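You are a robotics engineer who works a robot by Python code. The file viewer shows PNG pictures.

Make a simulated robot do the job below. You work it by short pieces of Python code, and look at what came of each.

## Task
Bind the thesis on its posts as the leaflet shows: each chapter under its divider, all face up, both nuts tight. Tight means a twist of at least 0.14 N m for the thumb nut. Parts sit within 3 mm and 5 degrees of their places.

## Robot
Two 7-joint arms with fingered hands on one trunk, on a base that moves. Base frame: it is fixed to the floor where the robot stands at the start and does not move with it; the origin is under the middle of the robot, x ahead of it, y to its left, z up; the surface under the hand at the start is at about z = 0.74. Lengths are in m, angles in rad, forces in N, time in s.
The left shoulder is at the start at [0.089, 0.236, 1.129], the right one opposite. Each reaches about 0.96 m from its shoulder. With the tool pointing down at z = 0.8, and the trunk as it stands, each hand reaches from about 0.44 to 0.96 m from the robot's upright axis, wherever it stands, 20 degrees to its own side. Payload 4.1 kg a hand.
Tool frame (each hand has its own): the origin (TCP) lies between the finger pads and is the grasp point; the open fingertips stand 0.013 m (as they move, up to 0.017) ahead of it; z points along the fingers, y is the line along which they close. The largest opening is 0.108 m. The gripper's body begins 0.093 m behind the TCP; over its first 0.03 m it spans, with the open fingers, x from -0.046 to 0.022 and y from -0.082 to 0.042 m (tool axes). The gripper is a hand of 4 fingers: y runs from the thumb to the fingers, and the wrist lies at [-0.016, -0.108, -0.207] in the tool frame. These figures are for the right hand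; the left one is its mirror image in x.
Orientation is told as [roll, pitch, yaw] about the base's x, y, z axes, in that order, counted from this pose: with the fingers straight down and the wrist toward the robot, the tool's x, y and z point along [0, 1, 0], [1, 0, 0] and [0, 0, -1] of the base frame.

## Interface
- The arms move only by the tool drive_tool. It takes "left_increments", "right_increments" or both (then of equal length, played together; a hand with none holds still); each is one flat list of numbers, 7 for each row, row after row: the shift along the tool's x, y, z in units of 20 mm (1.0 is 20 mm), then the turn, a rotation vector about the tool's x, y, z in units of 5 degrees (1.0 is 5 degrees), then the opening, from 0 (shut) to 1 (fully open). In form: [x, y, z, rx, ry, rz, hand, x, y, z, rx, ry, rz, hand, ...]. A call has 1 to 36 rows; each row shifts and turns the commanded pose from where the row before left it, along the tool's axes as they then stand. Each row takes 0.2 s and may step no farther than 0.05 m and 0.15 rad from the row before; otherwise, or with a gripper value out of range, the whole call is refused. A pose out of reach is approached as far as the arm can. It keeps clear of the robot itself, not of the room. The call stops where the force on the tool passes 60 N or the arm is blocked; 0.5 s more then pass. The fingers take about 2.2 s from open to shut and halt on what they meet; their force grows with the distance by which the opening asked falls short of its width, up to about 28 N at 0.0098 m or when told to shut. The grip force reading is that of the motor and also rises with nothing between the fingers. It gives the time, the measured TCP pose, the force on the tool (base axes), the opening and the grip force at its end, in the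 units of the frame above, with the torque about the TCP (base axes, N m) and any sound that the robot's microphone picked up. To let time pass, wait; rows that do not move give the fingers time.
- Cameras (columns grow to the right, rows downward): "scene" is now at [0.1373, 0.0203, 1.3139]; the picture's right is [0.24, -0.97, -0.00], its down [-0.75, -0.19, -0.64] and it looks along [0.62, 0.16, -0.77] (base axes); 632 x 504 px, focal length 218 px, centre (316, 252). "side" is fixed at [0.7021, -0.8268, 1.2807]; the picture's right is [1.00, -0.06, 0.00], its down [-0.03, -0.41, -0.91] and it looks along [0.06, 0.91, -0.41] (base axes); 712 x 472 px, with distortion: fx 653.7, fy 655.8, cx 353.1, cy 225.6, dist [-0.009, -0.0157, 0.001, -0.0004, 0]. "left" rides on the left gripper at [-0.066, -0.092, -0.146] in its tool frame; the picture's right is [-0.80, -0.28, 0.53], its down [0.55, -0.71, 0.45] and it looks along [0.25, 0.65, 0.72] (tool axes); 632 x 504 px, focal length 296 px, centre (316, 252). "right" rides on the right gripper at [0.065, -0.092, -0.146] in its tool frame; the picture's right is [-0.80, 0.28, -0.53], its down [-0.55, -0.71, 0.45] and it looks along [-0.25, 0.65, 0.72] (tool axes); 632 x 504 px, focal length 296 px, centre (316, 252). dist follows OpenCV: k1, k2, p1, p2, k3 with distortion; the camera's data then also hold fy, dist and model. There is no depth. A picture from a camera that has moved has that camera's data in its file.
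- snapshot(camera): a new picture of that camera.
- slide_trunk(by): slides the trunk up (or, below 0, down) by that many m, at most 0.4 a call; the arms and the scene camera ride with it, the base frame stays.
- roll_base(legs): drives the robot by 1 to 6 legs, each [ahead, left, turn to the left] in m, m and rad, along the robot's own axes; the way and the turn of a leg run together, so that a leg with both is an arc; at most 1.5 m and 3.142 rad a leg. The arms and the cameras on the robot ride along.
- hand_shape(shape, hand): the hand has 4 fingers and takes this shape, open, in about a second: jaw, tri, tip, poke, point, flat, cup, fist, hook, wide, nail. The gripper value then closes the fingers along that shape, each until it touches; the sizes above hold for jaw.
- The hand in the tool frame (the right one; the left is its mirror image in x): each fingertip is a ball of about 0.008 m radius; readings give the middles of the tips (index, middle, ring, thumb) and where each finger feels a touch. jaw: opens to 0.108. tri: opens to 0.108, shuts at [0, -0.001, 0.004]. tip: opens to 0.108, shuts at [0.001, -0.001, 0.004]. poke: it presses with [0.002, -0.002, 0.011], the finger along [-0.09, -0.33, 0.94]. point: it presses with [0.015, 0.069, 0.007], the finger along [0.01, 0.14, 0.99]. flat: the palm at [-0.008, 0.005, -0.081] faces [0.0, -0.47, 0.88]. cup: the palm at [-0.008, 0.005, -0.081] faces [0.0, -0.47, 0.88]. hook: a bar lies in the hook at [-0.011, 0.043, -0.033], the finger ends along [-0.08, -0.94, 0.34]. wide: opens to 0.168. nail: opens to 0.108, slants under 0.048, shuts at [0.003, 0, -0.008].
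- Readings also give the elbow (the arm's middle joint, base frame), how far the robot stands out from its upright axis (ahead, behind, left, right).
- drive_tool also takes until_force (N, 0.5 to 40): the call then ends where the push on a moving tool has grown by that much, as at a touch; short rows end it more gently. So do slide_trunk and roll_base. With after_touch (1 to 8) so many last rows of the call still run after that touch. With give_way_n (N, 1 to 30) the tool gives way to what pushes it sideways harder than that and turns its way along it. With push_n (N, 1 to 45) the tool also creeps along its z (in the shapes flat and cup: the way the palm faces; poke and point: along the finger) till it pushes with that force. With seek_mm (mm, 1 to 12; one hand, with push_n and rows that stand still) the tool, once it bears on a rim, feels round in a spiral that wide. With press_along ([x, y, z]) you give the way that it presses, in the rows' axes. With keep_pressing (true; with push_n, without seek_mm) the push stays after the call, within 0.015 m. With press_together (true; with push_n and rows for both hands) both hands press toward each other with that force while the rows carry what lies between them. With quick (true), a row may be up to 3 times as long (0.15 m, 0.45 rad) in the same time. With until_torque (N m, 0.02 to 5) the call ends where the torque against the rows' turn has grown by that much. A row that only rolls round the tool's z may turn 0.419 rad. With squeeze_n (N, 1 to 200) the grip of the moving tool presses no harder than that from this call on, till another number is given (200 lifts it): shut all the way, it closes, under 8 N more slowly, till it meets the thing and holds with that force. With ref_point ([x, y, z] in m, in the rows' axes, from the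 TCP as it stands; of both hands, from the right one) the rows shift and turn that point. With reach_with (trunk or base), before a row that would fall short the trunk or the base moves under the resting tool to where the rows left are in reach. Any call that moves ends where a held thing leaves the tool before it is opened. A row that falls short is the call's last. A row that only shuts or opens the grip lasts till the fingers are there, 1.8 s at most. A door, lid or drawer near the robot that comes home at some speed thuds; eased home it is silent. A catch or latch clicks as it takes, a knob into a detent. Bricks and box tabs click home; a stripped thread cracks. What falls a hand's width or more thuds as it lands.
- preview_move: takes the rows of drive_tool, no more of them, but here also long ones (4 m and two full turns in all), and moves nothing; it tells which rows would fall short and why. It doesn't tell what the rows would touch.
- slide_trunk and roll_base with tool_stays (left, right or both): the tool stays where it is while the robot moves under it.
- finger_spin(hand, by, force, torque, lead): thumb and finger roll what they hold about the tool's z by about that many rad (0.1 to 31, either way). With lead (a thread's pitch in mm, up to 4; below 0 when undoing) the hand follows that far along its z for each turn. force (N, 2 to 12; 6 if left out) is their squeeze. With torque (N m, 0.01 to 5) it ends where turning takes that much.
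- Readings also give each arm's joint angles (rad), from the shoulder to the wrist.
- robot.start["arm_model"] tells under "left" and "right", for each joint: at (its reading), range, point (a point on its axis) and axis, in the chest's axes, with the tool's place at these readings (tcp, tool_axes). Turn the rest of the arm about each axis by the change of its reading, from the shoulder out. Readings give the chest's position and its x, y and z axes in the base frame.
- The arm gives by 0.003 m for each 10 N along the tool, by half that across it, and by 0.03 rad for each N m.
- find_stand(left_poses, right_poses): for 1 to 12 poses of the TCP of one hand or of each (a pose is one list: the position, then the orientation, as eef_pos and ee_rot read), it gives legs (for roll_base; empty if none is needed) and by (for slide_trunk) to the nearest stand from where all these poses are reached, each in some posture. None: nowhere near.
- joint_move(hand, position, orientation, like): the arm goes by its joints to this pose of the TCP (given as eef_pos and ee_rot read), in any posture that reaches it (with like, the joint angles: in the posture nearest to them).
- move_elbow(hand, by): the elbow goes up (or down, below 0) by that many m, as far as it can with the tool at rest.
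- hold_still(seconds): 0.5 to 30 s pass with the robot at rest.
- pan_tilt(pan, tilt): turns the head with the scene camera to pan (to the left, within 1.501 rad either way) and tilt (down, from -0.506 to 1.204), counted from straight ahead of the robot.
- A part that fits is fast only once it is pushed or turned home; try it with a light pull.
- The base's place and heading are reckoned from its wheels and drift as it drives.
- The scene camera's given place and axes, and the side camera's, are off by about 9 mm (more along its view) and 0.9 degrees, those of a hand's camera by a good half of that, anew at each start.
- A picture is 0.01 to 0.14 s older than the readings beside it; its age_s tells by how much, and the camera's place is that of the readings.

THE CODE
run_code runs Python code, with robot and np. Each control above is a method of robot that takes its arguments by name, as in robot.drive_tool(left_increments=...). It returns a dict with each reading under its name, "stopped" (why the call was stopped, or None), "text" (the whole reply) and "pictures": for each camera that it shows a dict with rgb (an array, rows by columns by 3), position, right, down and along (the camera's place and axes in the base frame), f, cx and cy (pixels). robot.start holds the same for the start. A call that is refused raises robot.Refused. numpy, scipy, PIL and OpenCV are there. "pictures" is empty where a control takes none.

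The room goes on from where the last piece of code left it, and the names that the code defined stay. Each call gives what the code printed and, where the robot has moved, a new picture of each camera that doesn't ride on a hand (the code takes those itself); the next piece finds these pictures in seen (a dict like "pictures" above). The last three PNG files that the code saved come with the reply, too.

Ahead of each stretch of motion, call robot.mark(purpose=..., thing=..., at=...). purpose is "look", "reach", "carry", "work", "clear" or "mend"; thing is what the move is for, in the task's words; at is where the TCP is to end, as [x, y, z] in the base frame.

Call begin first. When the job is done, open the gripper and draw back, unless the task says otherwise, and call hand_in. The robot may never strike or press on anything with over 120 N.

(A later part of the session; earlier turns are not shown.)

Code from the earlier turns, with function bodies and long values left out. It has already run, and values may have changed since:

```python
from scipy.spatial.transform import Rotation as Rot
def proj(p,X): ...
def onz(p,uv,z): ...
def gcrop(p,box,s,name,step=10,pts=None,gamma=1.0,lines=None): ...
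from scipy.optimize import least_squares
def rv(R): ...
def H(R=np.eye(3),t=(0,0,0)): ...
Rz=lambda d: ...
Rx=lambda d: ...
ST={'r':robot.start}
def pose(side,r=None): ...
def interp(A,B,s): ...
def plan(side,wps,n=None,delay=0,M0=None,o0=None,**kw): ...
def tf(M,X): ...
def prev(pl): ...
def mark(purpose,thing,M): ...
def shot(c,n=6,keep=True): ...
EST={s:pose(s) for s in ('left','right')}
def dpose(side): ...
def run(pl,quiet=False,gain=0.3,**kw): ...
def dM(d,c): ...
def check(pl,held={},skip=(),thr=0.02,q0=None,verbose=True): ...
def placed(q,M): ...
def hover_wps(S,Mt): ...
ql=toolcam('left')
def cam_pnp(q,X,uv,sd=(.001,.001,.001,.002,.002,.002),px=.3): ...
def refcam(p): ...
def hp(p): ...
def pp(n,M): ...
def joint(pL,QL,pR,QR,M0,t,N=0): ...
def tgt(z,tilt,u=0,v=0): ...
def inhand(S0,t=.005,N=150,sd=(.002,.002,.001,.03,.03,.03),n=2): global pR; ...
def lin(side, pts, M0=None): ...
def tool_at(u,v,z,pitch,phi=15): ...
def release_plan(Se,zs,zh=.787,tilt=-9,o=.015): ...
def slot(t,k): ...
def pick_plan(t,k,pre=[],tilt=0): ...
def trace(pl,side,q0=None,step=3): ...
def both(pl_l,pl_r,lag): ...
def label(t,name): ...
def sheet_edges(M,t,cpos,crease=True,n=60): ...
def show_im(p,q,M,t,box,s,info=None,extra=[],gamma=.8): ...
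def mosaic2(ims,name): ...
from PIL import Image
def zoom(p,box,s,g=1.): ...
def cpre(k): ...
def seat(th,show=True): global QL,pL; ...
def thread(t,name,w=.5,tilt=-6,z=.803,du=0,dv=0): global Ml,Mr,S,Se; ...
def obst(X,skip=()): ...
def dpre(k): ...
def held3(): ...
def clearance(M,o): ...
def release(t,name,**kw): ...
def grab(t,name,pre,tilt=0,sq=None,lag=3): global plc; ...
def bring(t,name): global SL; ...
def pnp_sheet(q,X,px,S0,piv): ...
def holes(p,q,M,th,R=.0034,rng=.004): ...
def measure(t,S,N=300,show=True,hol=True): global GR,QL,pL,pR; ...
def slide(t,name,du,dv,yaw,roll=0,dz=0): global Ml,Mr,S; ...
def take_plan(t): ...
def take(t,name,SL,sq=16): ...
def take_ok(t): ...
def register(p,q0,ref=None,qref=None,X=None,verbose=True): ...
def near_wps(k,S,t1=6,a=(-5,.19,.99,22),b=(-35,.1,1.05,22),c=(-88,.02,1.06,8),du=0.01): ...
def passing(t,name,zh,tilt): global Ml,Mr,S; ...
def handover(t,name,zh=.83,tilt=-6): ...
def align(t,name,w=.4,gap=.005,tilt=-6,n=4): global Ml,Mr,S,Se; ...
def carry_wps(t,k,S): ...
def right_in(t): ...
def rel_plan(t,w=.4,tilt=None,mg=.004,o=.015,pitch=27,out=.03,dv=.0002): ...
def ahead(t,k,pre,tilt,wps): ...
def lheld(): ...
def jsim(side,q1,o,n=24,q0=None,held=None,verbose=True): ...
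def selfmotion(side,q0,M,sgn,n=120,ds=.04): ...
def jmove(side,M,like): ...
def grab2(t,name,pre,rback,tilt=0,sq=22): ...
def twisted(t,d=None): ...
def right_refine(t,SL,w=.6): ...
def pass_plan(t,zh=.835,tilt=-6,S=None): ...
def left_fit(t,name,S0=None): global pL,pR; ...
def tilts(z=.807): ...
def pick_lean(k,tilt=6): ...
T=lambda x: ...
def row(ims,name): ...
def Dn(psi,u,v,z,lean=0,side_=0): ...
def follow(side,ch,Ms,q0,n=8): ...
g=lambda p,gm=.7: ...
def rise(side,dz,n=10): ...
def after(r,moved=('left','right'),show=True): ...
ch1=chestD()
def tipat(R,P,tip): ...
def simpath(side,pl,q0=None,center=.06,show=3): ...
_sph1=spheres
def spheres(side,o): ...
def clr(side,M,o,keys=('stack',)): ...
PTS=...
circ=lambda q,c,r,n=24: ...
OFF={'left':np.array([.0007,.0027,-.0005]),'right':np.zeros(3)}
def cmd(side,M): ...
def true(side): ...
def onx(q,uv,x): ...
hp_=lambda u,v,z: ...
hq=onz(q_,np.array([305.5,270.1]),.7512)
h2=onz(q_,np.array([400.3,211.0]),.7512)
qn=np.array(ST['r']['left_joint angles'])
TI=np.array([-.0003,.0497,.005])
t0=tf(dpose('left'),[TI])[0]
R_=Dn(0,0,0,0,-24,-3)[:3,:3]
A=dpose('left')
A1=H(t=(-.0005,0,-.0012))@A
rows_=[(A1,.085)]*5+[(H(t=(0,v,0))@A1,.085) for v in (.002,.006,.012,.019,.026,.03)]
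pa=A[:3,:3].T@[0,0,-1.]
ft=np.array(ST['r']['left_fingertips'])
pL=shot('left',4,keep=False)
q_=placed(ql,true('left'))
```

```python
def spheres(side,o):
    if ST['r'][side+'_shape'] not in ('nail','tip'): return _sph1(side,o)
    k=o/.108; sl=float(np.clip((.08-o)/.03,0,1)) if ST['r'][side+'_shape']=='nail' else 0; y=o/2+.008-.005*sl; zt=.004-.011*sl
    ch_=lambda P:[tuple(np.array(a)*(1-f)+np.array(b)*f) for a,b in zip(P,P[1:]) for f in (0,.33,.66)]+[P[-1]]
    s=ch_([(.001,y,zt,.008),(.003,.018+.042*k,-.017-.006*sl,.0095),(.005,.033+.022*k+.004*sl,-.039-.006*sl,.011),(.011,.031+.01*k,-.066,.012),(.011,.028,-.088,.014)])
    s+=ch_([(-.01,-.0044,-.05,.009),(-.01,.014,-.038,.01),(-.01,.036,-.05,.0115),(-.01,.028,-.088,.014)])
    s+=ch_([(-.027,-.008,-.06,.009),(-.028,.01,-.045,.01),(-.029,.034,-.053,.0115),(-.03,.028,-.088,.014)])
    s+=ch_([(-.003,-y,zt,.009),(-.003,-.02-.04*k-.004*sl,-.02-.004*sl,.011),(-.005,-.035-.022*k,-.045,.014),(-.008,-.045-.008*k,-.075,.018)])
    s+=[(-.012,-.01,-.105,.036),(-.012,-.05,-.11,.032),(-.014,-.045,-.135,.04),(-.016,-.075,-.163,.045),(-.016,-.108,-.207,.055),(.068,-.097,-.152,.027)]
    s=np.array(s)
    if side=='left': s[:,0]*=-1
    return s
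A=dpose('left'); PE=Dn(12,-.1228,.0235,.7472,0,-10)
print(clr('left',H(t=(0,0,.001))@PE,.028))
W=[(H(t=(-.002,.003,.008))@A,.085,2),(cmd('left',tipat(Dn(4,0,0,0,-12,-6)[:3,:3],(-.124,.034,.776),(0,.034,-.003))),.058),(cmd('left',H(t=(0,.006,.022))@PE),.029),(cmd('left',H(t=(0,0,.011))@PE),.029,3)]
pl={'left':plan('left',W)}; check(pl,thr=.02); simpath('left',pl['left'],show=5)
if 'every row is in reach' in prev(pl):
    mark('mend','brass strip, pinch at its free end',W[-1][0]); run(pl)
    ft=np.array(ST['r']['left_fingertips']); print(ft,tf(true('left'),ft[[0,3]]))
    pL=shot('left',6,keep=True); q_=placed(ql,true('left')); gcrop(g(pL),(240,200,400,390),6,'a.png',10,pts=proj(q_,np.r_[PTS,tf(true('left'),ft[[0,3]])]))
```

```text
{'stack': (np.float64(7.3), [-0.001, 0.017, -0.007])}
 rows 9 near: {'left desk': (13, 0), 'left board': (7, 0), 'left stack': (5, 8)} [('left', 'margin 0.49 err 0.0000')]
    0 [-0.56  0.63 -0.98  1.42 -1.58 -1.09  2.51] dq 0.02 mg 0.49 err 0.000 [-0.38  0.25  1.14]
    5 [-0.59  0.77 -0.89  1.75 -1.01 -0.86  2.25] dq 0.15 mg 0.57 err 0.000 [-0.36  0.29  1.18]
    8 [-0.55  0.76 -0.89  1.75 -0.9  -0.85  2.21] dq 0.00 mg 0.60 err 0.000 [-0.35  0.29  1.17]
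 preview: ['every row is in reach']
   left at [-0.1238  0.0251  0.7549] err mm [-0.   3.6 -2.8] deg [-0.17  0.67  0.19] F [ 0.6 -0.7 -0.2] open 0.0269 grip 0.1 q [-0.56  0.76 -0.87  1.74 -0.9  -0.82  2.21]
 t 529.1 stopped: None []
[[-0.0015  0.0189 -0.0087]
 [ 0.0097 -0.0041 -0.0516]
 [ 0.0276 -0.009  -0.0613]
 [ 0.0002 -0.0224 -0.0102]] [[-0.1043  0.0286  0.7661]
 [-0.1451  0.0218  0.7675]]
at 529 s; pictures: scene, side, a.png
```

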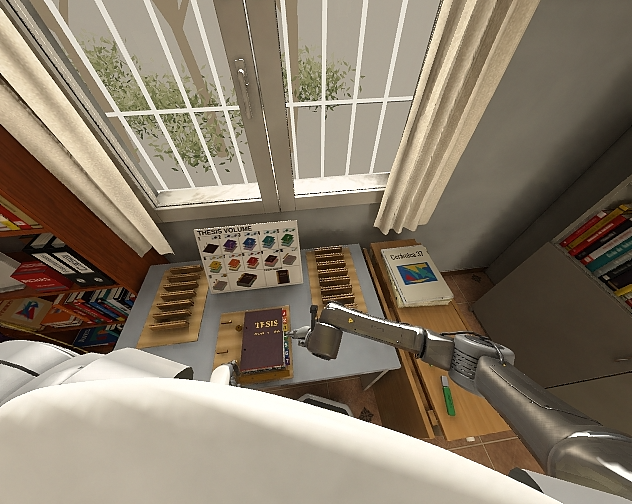

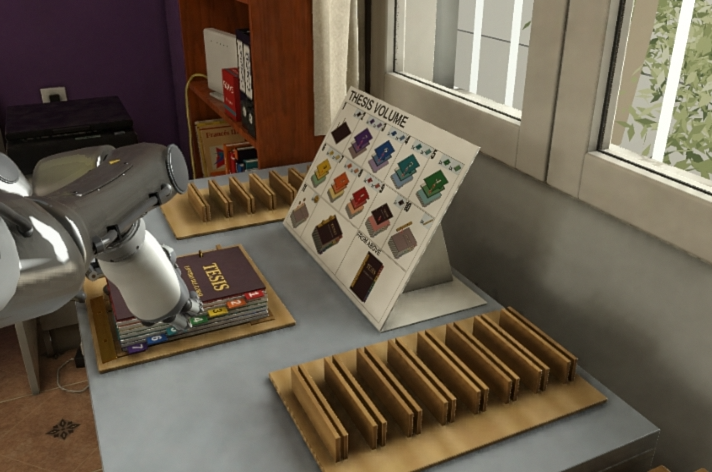

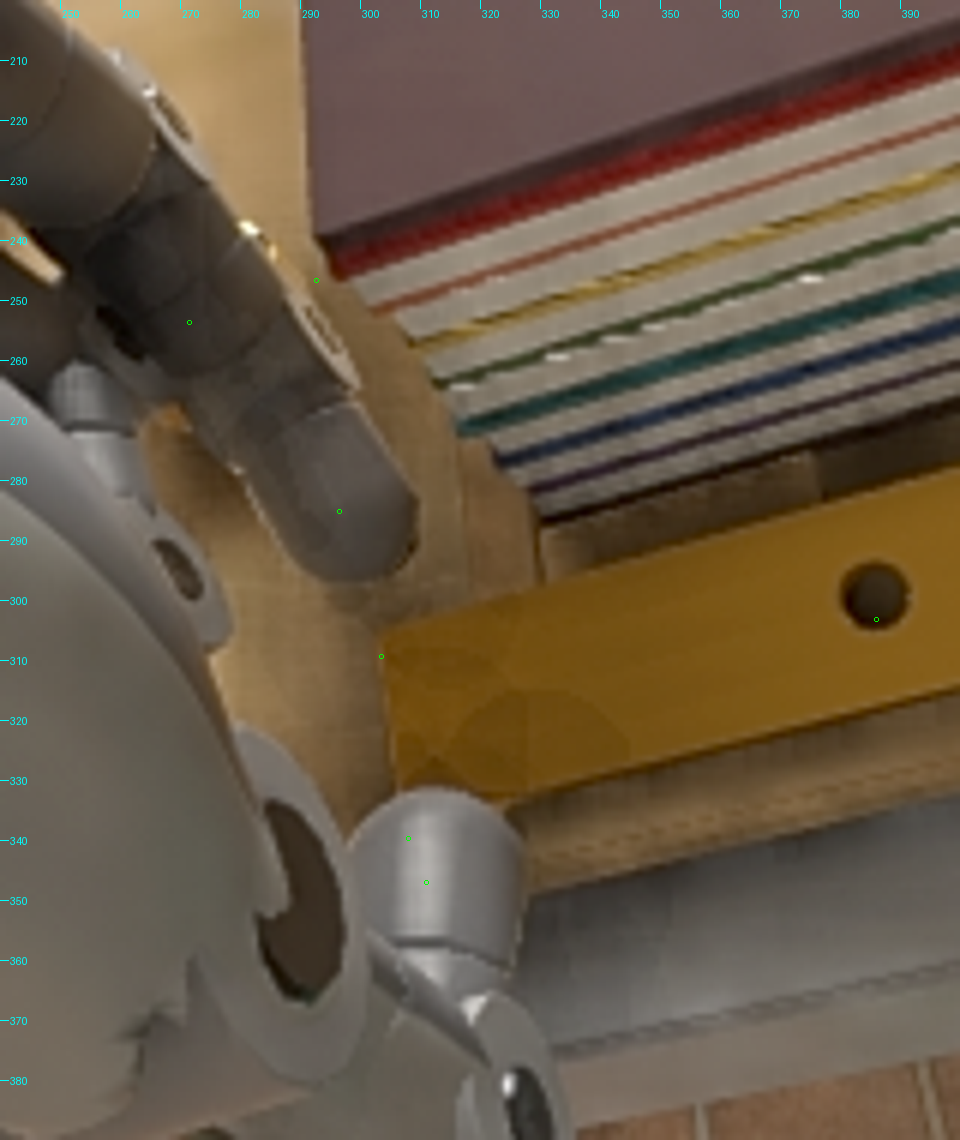

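```python
EST['left']=pose('left'); q_=placed(ql,true('left')); b=np.array([240,200]); s=6
px=lambda *a:np.array(a)/s+b
for nm,uv,z in [('far corner',px(382,634),.7525),('far edge',px(960,465),.7525),('near edge top',px(960,682),.750),('near edge top2',px(520,795),.750),('end',px(397,790),.750),('hole',px(875,596),.7512),('board edge top',px(960,757),.7472),('board edge top2',px(530,866),.7472),('cover corner',px(315,236),.802),('block corner',px(815,452),.7497),('block v',px(463,480),.7497)]:
    print(nm,onz(q_,uv,z).round(4))
print(tf(true('left'),ft[[0,3]]),true('left')[:3,3])
X=np.r_[PTS[[1,4,13]]]; uv=np.array([px(382,634),px(875,596),px(315,236)])
print((proj(q_,X)-uv).round(1))
Image.fromarray(g(pL)['rgb']).resize((1264,1008),Image.BICUBIC).save('a.png')
```

```text
far corner [-0.1129  0.0323  0.7525]
far edge [-0.1124 -0.0293  0.7525]
near edge top [-0.1326 -0.0234  0.75  ]
near edge top2 [-0.1327  0.0201  0.75  ]
end [-0.129  0.033  0.75 ]
hole [-0.1227 -0.0181  0.7512]
board edge top [-0.1384 -0.0214  0.7472]
board edge top2 [-0.1388  0.0209  0.7472]
cover corner [-0.1017  0.0149  0.802 ]
block corner [-0.1048 -0.0159  0.7497]
block v [-0.0956  0.0223  0.7497]
[[-0.1043  0.0311  0.764 ]
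 [-0.145   0.0243  0.7657]] [-0.1228  0.0271  0.7554]
[[2.3 1.3]
 [3.8 1.5]
 [3.1 4.1]]
at 529 s; pictures: a.png
```

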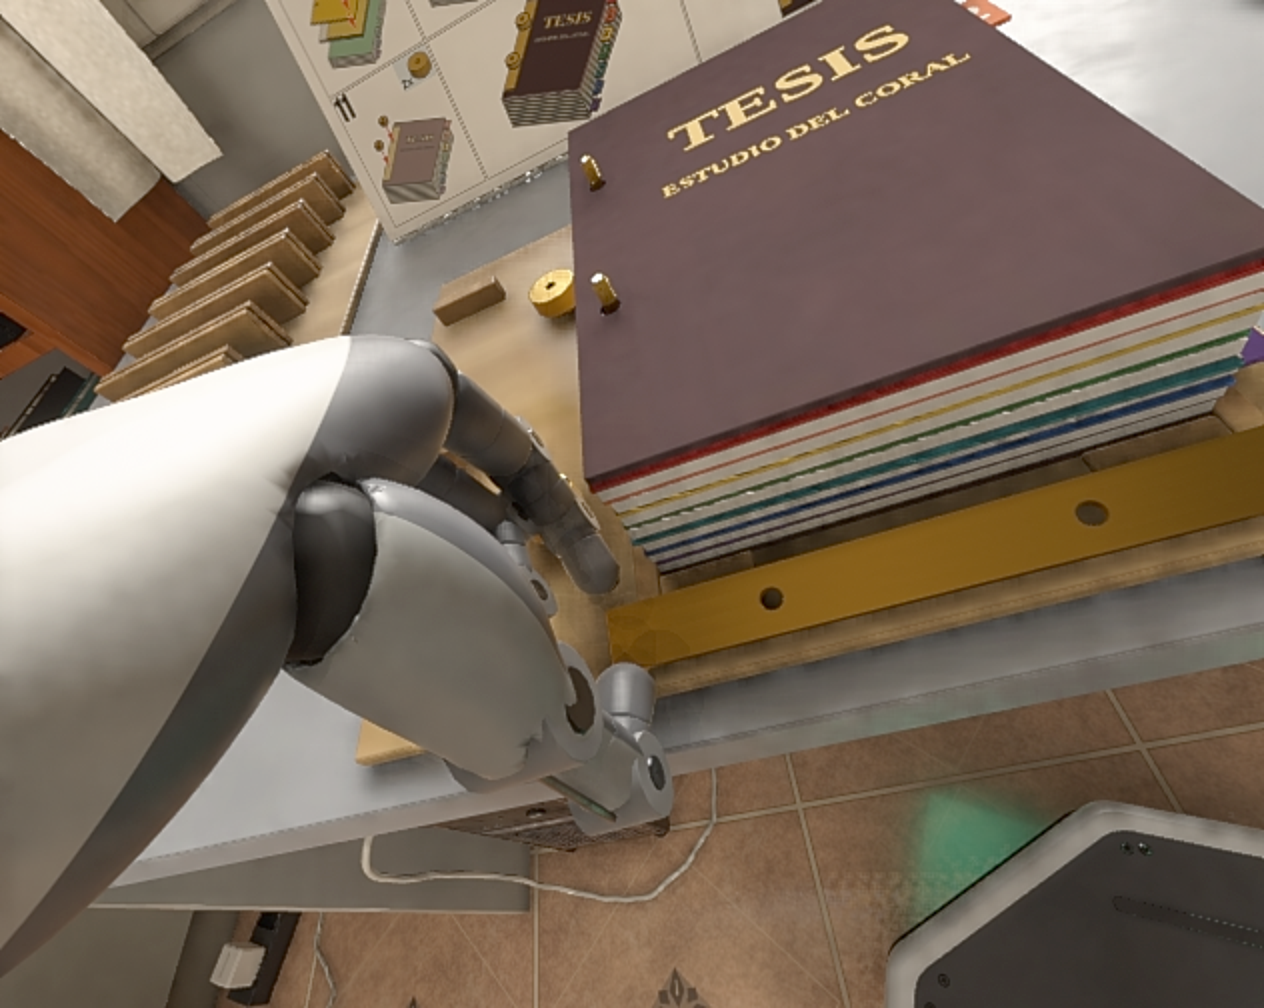

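```python
A=dpose('left'); B=H(t=(.0036,-.002,-.002))@A; C=H(t=(0,0,-.0048))@B
print(clr('left',H(t=OFF['left']-[0,.0015,0])@C,.022))
rows_=lin('left',[(B,.0225,2),(C,.0225,2),(C,.0225,5)]); pa=A[:3,:3].T@[0,0,-1.]
mark('reach','brass strip, free end',C); run({'left':rows_},push_n=3,press_along=[float(x) for x in pa])
ft=np.array(ST['r']['left_fingertips']); print(ft,tf(true('left'),ft[[0,3]]))
pL=shot('left',4,keep=False); q_=placed(ql,true('left')); gcrop(g(pL),(240,200,400,390),6,'a.png',10,pts=proj(q_,tf(true('left'),ft[[0,3]])))
```

```text
{'stack': (np.float64(6.8), [-0.001, 0.014, -0.007])}
   left at [-0.1197  0.0218  0.7496] err mm [ 0.5 -1.2  1.5] deg [0. 0. 0.] F [0.1 0.2 0.4] open 0.0227 grip 0.1 q [-0.55  0.74 -0.86  1.72 -0.9  -0.82  2.21]
 t 531.4 stopped: None ['left_mean force: [0.13, 0.52, 4.65]', 'right_mean force: [0.22, 0.19, -0.03]']
[[-0.0021  0.0191 -0.0074]
 [ 0.0091 -0.0038 -0.051 ]
 [ 0.0269 -0.008  -0.0605]
 [-0.0002 -0.021  -0.007 ]] [[-0.0998  0.0271  0.7575]
 [-0.1394  0.0204  0.7573]]
at 531 s; pictures: scene, side, a.png
```

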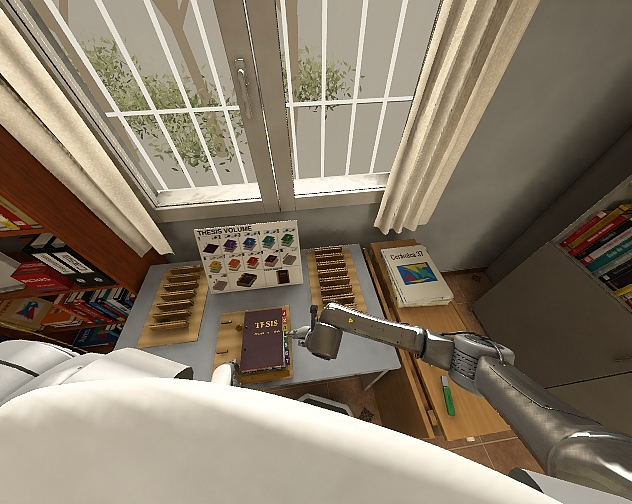

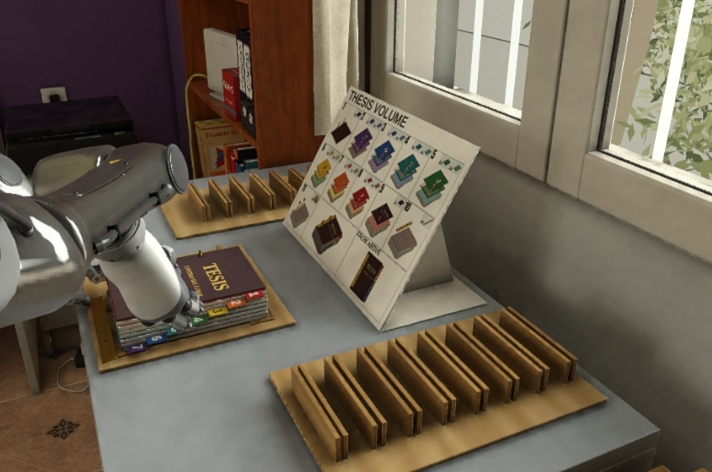

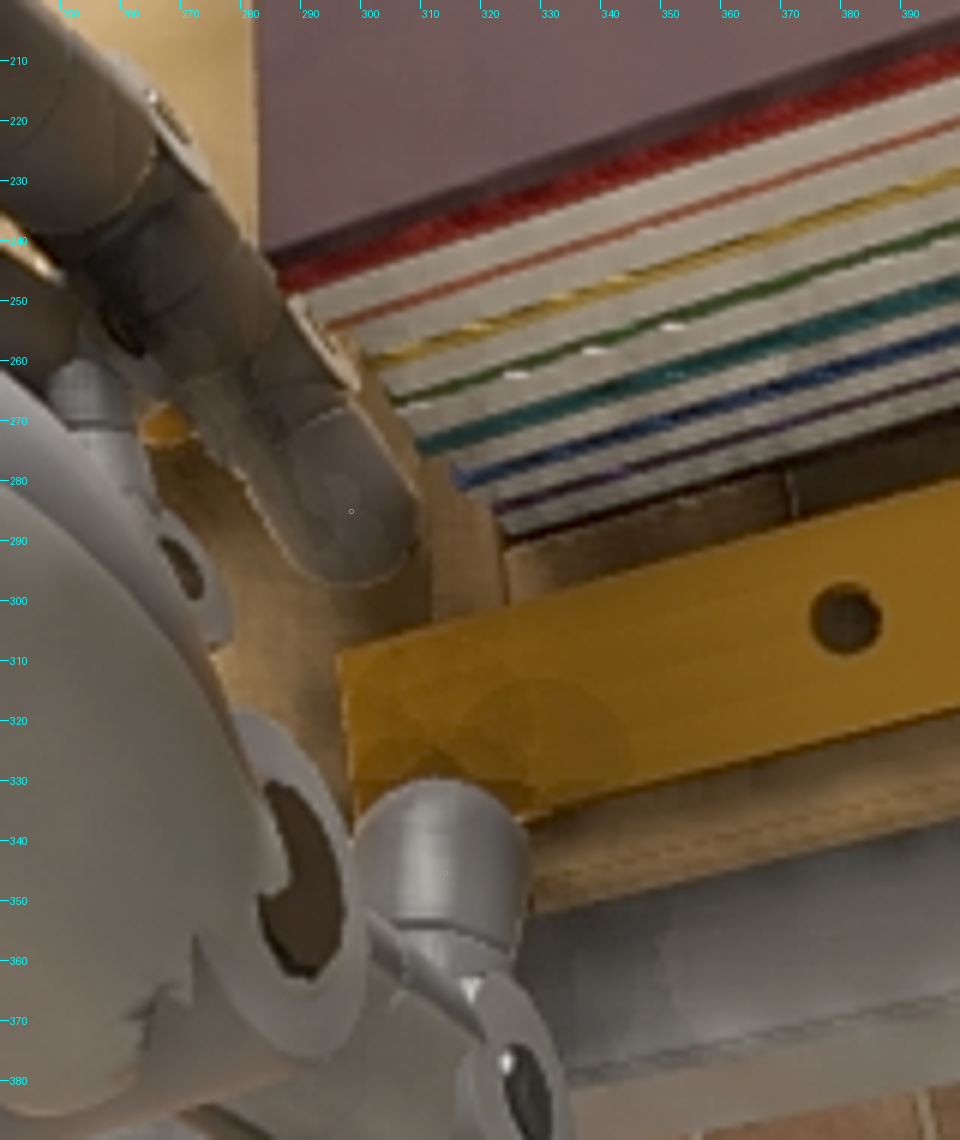

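```python
A=dpose('left'); B=H(t=(0,.0006,-.0005))@A
mark('reach','brass strip, free end',B); run({'left':[(B,0),(B,0),(B,0),(B,0)]},push_n=3,squeeze_n=6,press_along=[float(x) for x in pa])
ft=np.array(ST['r']['left_fingertips']); print(ft,tf(true('left'),ft[[0,3]]))
pL=shot('left',4,keep=False); q_=placed(ql,true('left')); gcrop(g(pL),(240,200,400,390),6,'a.png',10,pts=proj(q_,tf(true('left'),ft[[0,3]])))
```

```text
left at [-0.1198  0.0223  0.7479] err mm [-0.  -0.2 -1.2] deg [0. 0. 0.] F [0.5 1.4 2.3] open 0.0139 grip 6.1 q [-0.55  0.74 -0.86  1.72 -0.9  -0.81  2.21]
 t 533.5 stopped: None ['left_mean force: [-0.73, 2.21, 2.44]', 'left_touch: [[-0.002, 0.0113, -0.0052], -, -, [-0.0048, -0.0104, -0.0015]]', 'right_mean force: [0.28, -0.17, 0.09]']
[[-0.0024  0.0154 -0.0077]
 [ 0.0091 -0.0032 -0.0628]
 [ 0.0269 -0.0055 -0.0698]
 [-0.0017 -0.0146 -0.0091]] [[-0.1034  0.0266  0.7562]
 [-0.1329  0.0211  0.7578]]
at 534 s; pictures: scene, side, a.png
```

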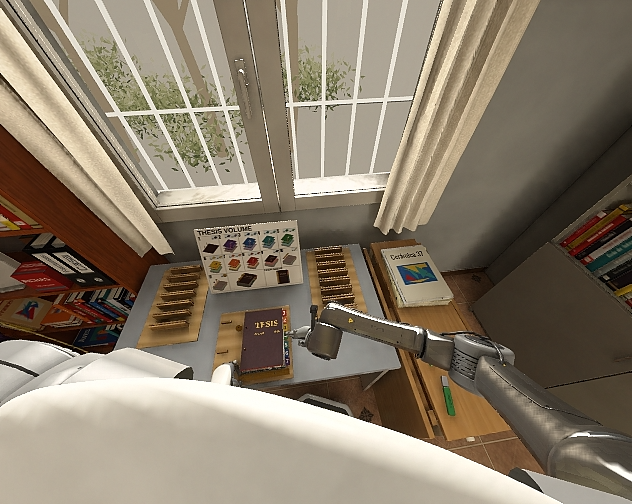

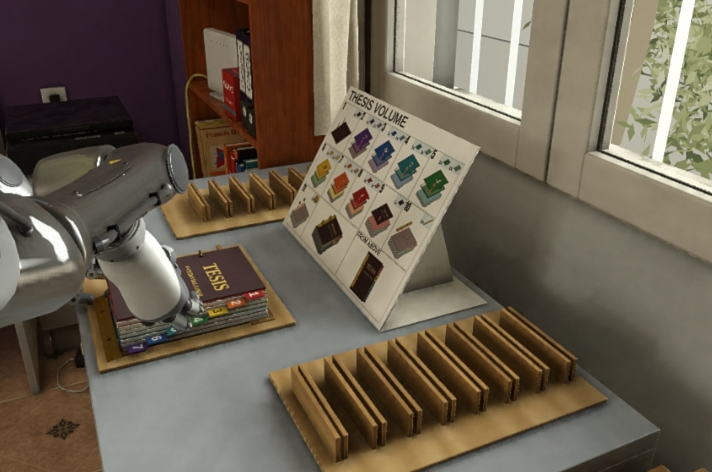

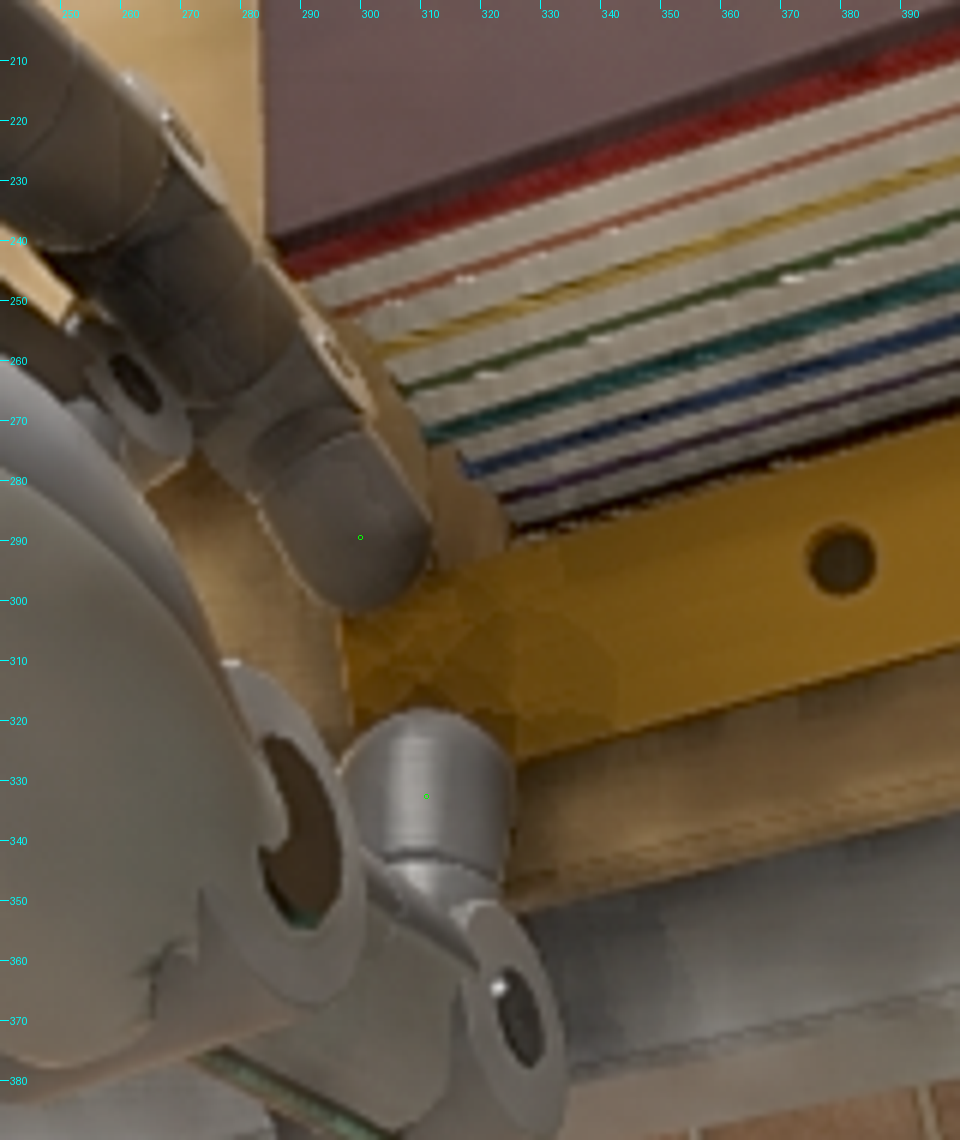

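```python
gcrop(g(pL),(280,130,632,380),3.6,'a.png',20)
pR=shot('right',4,keep=False); gcrop(g(pR),(280,300,480,504),5,'b.png',20)
print(onz(q_,px(842,560),.7525))
```

```text
[-0.1184 -0.0196  0.7525]
at 534 s; pictures: a.png, b.png
```

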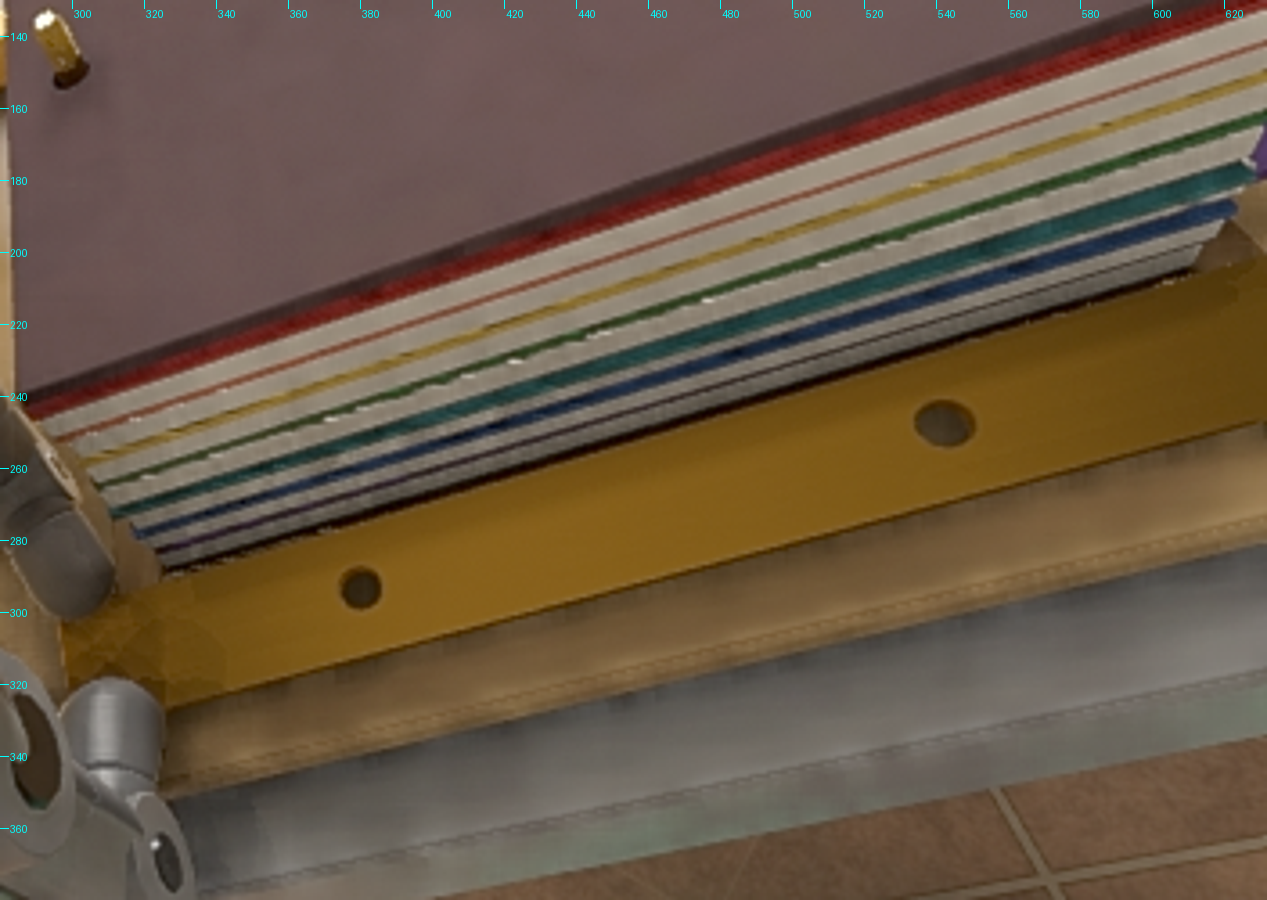

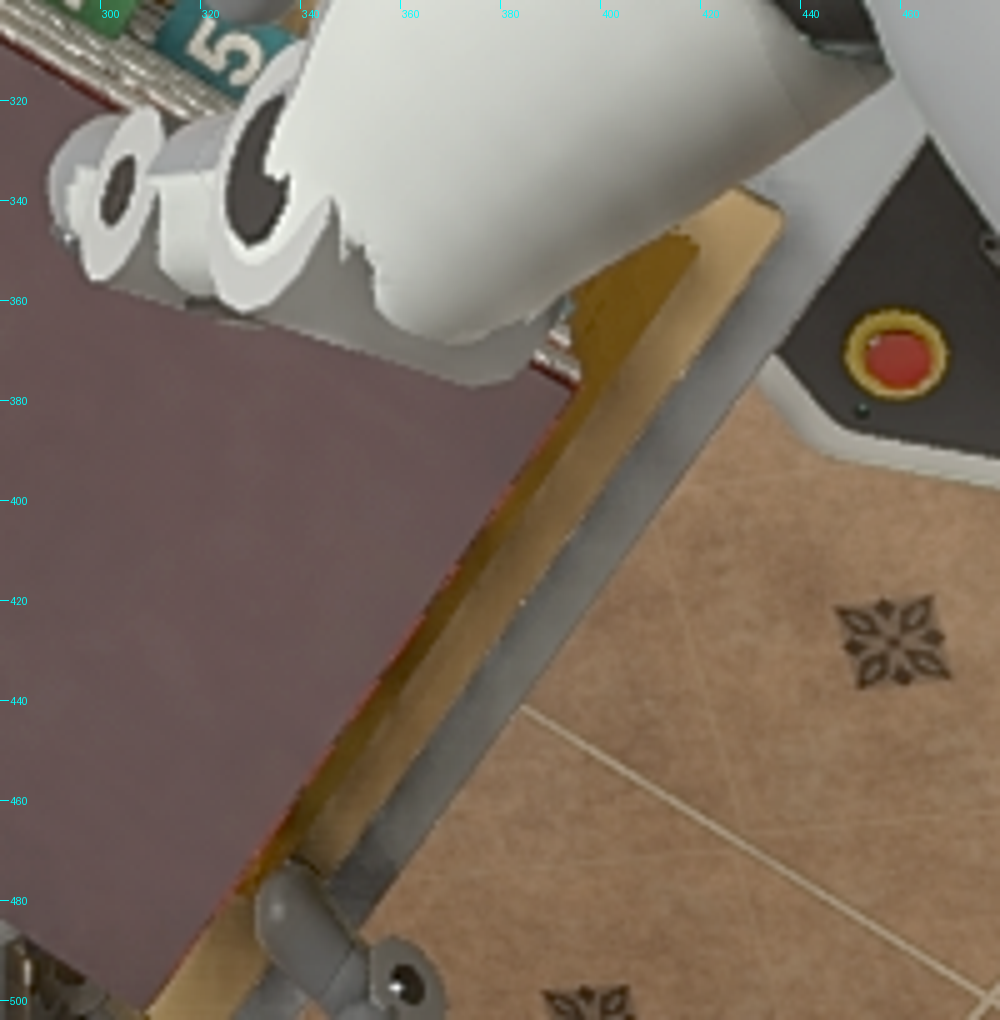

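```python
A=dpose('left'); N_=11; rows_=[(H(t=(0,.0005,.0012))@A,0)]
for i in range(1,N_+1):
    f=i/N_; s=f*f*(3-2*f)*.7+.3*f
    rows_.append((H(t=(-.0012*min(1,4*f),.112*s,.0012+.0006*min(1,4*f)))@A,0))
simpath('left',rows_,show=6); pl={'left':rows_}
if 'every row is in reach' in prev(pl):
    mark('work','brass strip, pulled clear of the stack',rows_[-1][0]); run(pl,gain=1,squeeze_n=7)
    ft=np.array(ST['r']['left_fingertips']); print(ft,tf(true('left'),ft[[0,3]]))
    pL=shot('left',6,keep=True); q_=placed(ql,true('left')); gcrop(g(pL),(250,110,632,380),3.4,'a.png',20,pts=proj(q_,PTS))
```

```text
0 [-0.54  0.74 -0.87  1.72 -0.88 -0.82  2.19] dq 0.02 mg 0.61 err 0.000 [-0.35  0.28  1.16]
    6 [-0.6   0.84 -0.81  1.68 -0.96 -0.7   2.35] dq 0.04 mg 0.55 err 0.000 [-0.35  0.31  1.2 ]
    11 [-0.65  0.9  -0.74  1.61 -1.06 -0.6   2.5 ] dq 0.02 mg 0.50 err 0.000 [-0.35  0.33  1.22]
 preview: ['every row is in reach']
   left at [-0.1207  0.1325  0.7487] err mm [ 0.2 -1.8 -1. ] deg [-0.09 -0.14 -0.11] F [ 0.1 -1.2  1.5] open 0.0137 grip 3.7 q [-0.66  0.9  -0.73  1.61 -1.09 -0.59  2.52]
 t 536.4 stopped: None ['left_touch: [[-0.0014, 0.0092, -0.0062], -, -, [-0.0049, -0.0111, -0.0008]]']
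[[-0.0016  0.0149 -0.0069]
 [ 0.0096 -0.0036 -0.0585]
 [ 0.0274 -0.006  -0.067 ]
 [-0.0009 -0.0163 -0.0096]] [[-0.105   0.1373  0.7561]
 [-0.1357  0.1319  0.759 ]]
at 536 s; pictures: scene, side, a.png
```

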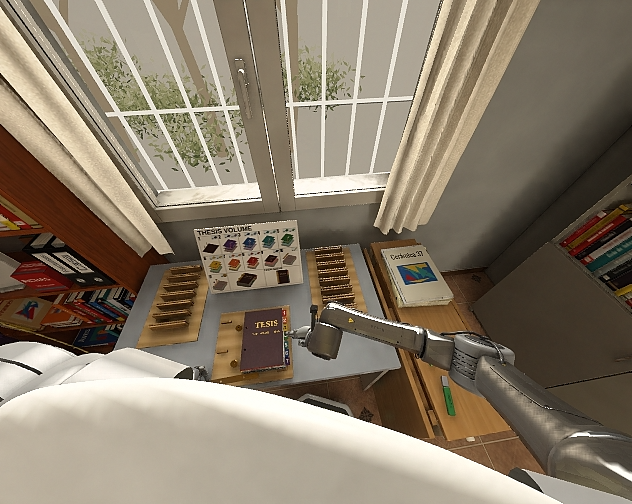

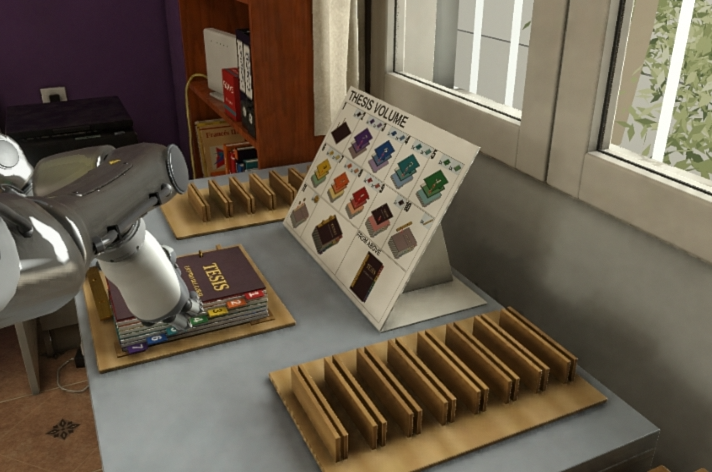

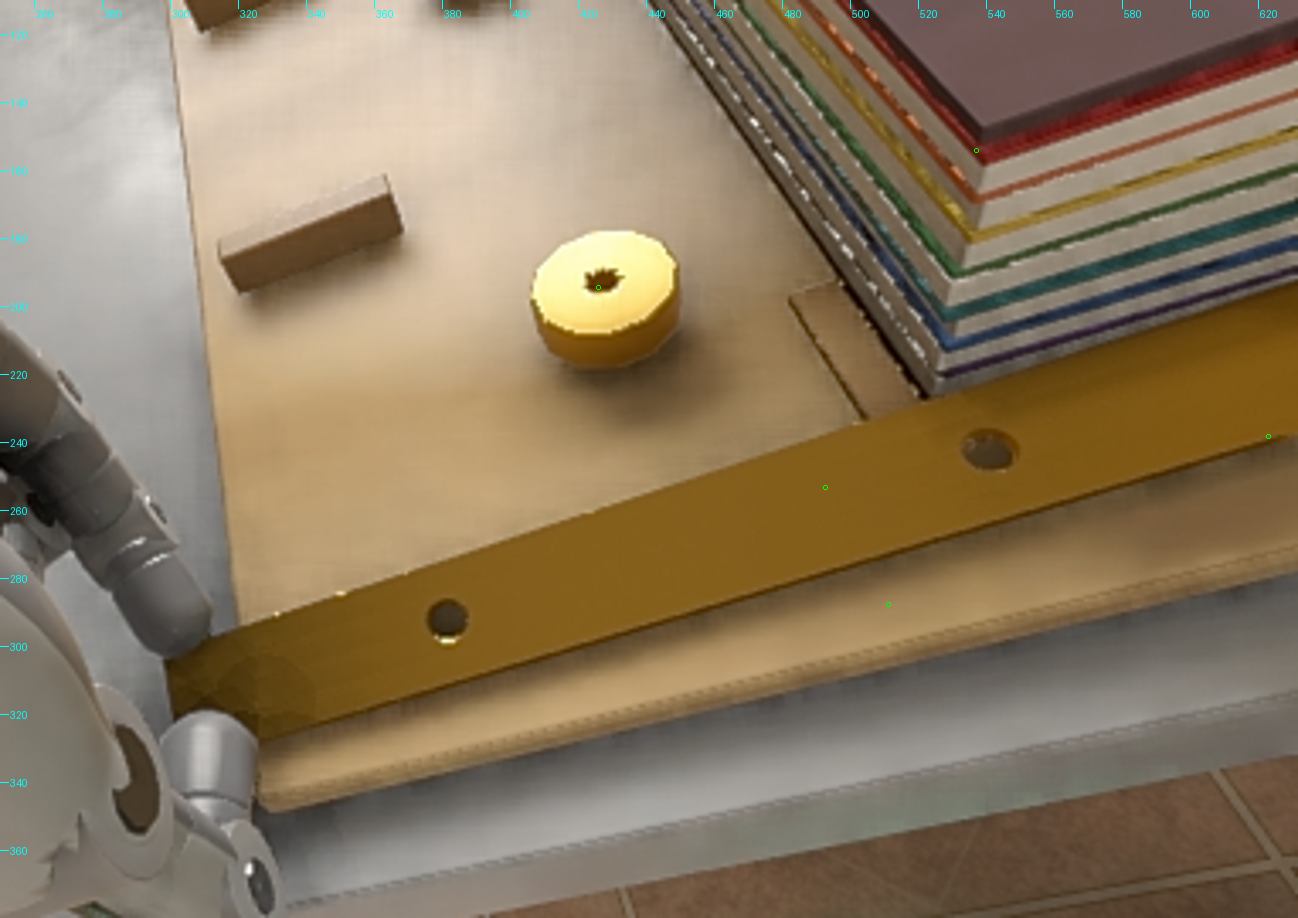

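```python
hA=onz(q_,np.array([381.5,292.]),.7522); hB=onz(q_,np.array([541.2,242.]),.7522); print(hA,hB,np.linalg.norm(hA-hB),onz(q_,np.array([427,192.4]),.7614))
c=(hA+hB)/2; yaw=np.degrees(np.arctan2(-(hA-hB)[0],(hA-hB)[1])); print(c,yaw)
A=dpose('left'); PC=Dn(yaw,c[0]+.0008,c[1]+.0008,.7472)
print(clr('left',H(t=(0,0,.001))@PC,.028))
rows_=[(A,.027),(A,.027)]+plan('left',[(H(t=(0,-.002,.014))@A,.027,2),(cmd('left',H(t=(0,.008,.019))@PC),.027),(cmd('left',H(t=(0,0,.012))@PC),.027,3)],o0=.027)
pl={'left':rows_}; check(pl,thr=.02)
if 'every row is in reach' in prev(pl):
    mark('reach','brass strip, its middle',rows_[-1][0]); run(pl,gain=.7)
    ft=np.array(ST['r']['left_fingertips']); print(ft,tf(true('left'),ft[[0,3]]))
    pL=shot('left',6,keep=True); q_=placed(ql,true('left')); gcrop(g(pL),(230,170,480,400),5,'a.png',10,pts=proj(q_,np.r_[[hA,hB],tf(true('left'),ft[[0,3]])]))
```

```text
[-0.1182  0.0899  0.7522] [-0.1153  0.0086  0.7522] 0.08140603110768617 [-0.0673  0.0478  0.7614]
[-0.1168  0.0492  0.7522] 2.063816259115289
{'stack': (np.float64(18.5), [-0.011, 0.034, -0.066])}
 rows 8 near: {'left desk': (5, 0), 'left board': (1, 0)} [('left', 'margin 0.50 err 0.0000')]
 preview: ['every row is in reach']
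   left at [-0.1174  0.0484  0.7589] err mm [-0.4  0.4  0.2] deg [0.05 0.12 0.27] F [ 0.4 -0.7 -0.7] open 0.0259 grip 0.0 q [-0.52  0.83 -0.92  1.78 -0.82 -0.9   1.98]
 t 539.2 stopped: None []
[[-0.0013  0.0206 -0.0067]
 [ 0.0088 -0.0041 -0.0505]
 [ 0.0277 -0.0078 -0.0605]
 [-0.0005 -0.0218 -0.0099]] [[-0.0956  0.0498  0.766 ]
 [-0.138   0.049   0.7693]]
at 539 s; pictures: scene, side, a.png
```

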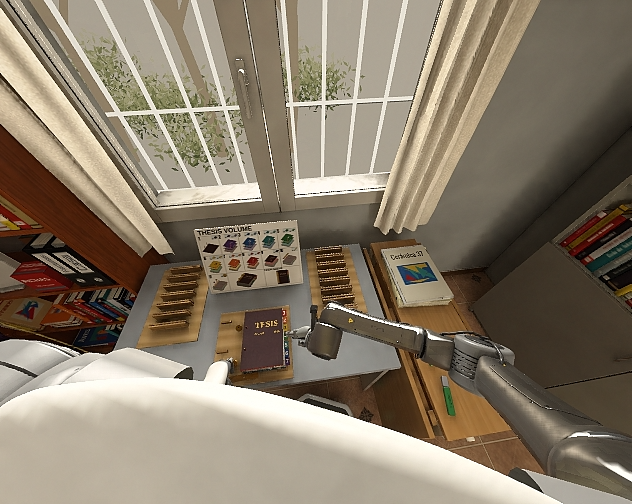

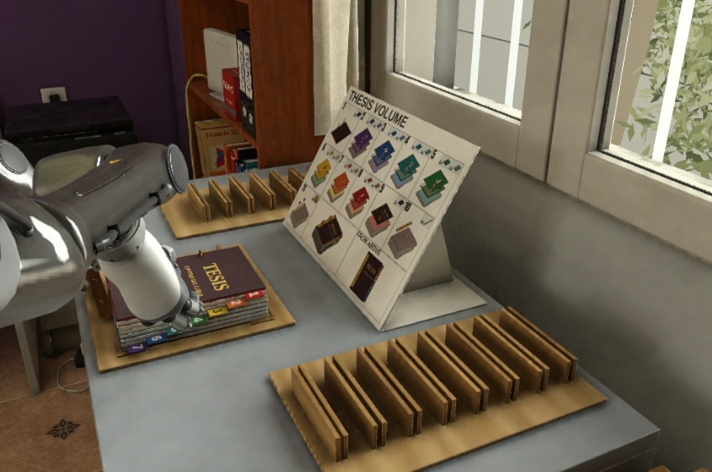

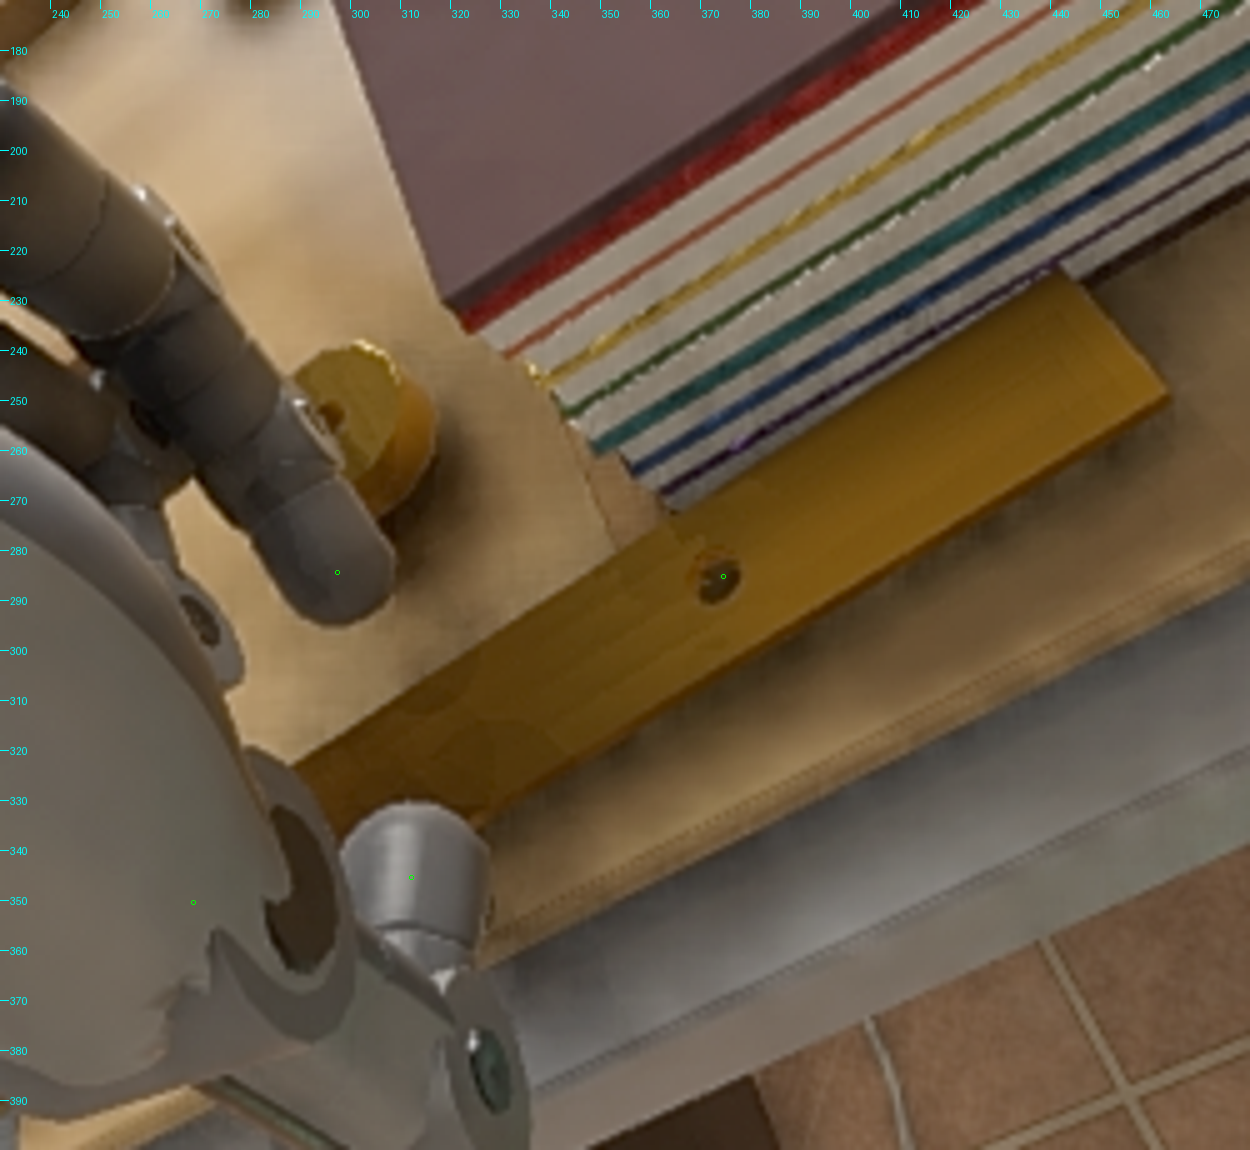

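```python
SW=.010; SLn=.09
def strip_fit(obs,M0,sd=(.003,.003,.002,.08,.02,.03),free_w=False):
    # obs: list of (q, kind, data): 'p' local point, uv ; 'l' two local points, uv
    def f(d,pr=True):
        M=M0@dM(d[:6],np.zeros(3)); r=[]; sc=np.array([1,1+d[6],1])
        for q,k,X,uv in obs:
            P=proj(q,tf(M,np.array(X,float).reshape(-1,3)*sc)); uv=np.array(uv,float)
            if k=='p': r+=list(P[0]-uv)
            else: t=P[1]-P[0]; t/=np.linalg.norm(t); w=uv-P[0]; r.append(t[0]*w[1]-t[1]*w[0])
        r=np.array(r); return np.r_[r/.4,d[:6]/np.array(sd),d[6]/(.05 if free_w else 1e-4)] if pr else r
    s=least_squares(f,np.zeros(7),x_scale=.001,loss='soft_l1'); return M0@dM(s.x[:6],np.zeros(3)),f(s.x,False).round(1),s.x[6]
b=np.array([230,170]); s=5; px=lambda *a:np.array(a)/s+b
# strip frame: x along +v, y along -u, z up
M0=H(Rz(92)@Rx(-9),(c[0],c[1],.752))
FAR=[(-.09,-SW,0),(.09,-SW,0)]; NEAR=[(-.09,SW,0),(.09,SW,0)]
obs=[(q_,'p',(-.04,0,0),px(714,574)),(q_,'p',(-.09,-SW,0),px(1058,266)),(q_,'p',(-.09,SW,0),px(1168,394)),(q_,'l',FAR,px(292,766)),(q_,'l',FAR,px(620,552)),(q_,'l',NEAR,px(490,812)),(q_,'l',NEAR,px(800,621))]
Ms_,res,w=strip_fit(obs,M0); print(Ms_.round(4),res,Rot.from_matrix(Ms_[:3,:3]).as_euler('xyz',degrees=True))
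print(tf(Ms_,[(0,-SW,0),(0,SW,0),(-.09,-SW,0),(-.09,SW,0),(.09,-SW,0),(.09,SW,0)]))
print('nut',onz(q_,px(328,412),.7614),'cover',onz(q_,px(441,299),.802),onz(q_,px(441,299),.804))
outl=lambda M:tf(M,[(-.09,-SW,0),(.09,-SW,0),(.09,SW,0),(-.09,SW,0),(-.09,-SW,0)])
ring=lambda M,x,r,z=0:tf(M,[(x+r*np.cos(a),r*np.sin(a),z) for a in np.linspace(0,6.2832,25)])
gcrop(g(pL),(280,210,480,360),6,'a.png',10,lines=[proj(q_,outl(Ms_)),proj(q_,ring(Ms_,-.04,.0034))])
```

```text
[[-0.043  -0.9985 -0.0345 -0.1174]
 [ 0.999  -0.0435  0.0125  0.049 ]
 [-0.0139 -0.0339  0.9993  0.7528]
 [ 0.      0.      0.      1.    ]] [ 0.6  0.6 -0.2 -0.   0.1  0.  -0.1 -0.1 -0.1 -0.1] [-1.9434  0.7991 92.4658]
[[-0.1074  0.0495  0.7532]
 [-0.1274  0.0486  0.7525]
 [-0.1035 -0.0404  0.7544]
 [-0.1235 -0.0413  0.7538]
 [-0.1113  0.1394  0.7519]
 [-0.1312  0.1385  0.7512]]
nut [-0.0669  0.0473  0.7614] cover [-0.1019  0.0121  0.802 ] [-0.1039  0.0114  0.804 ]
at 539 s; pictures: a.png
```

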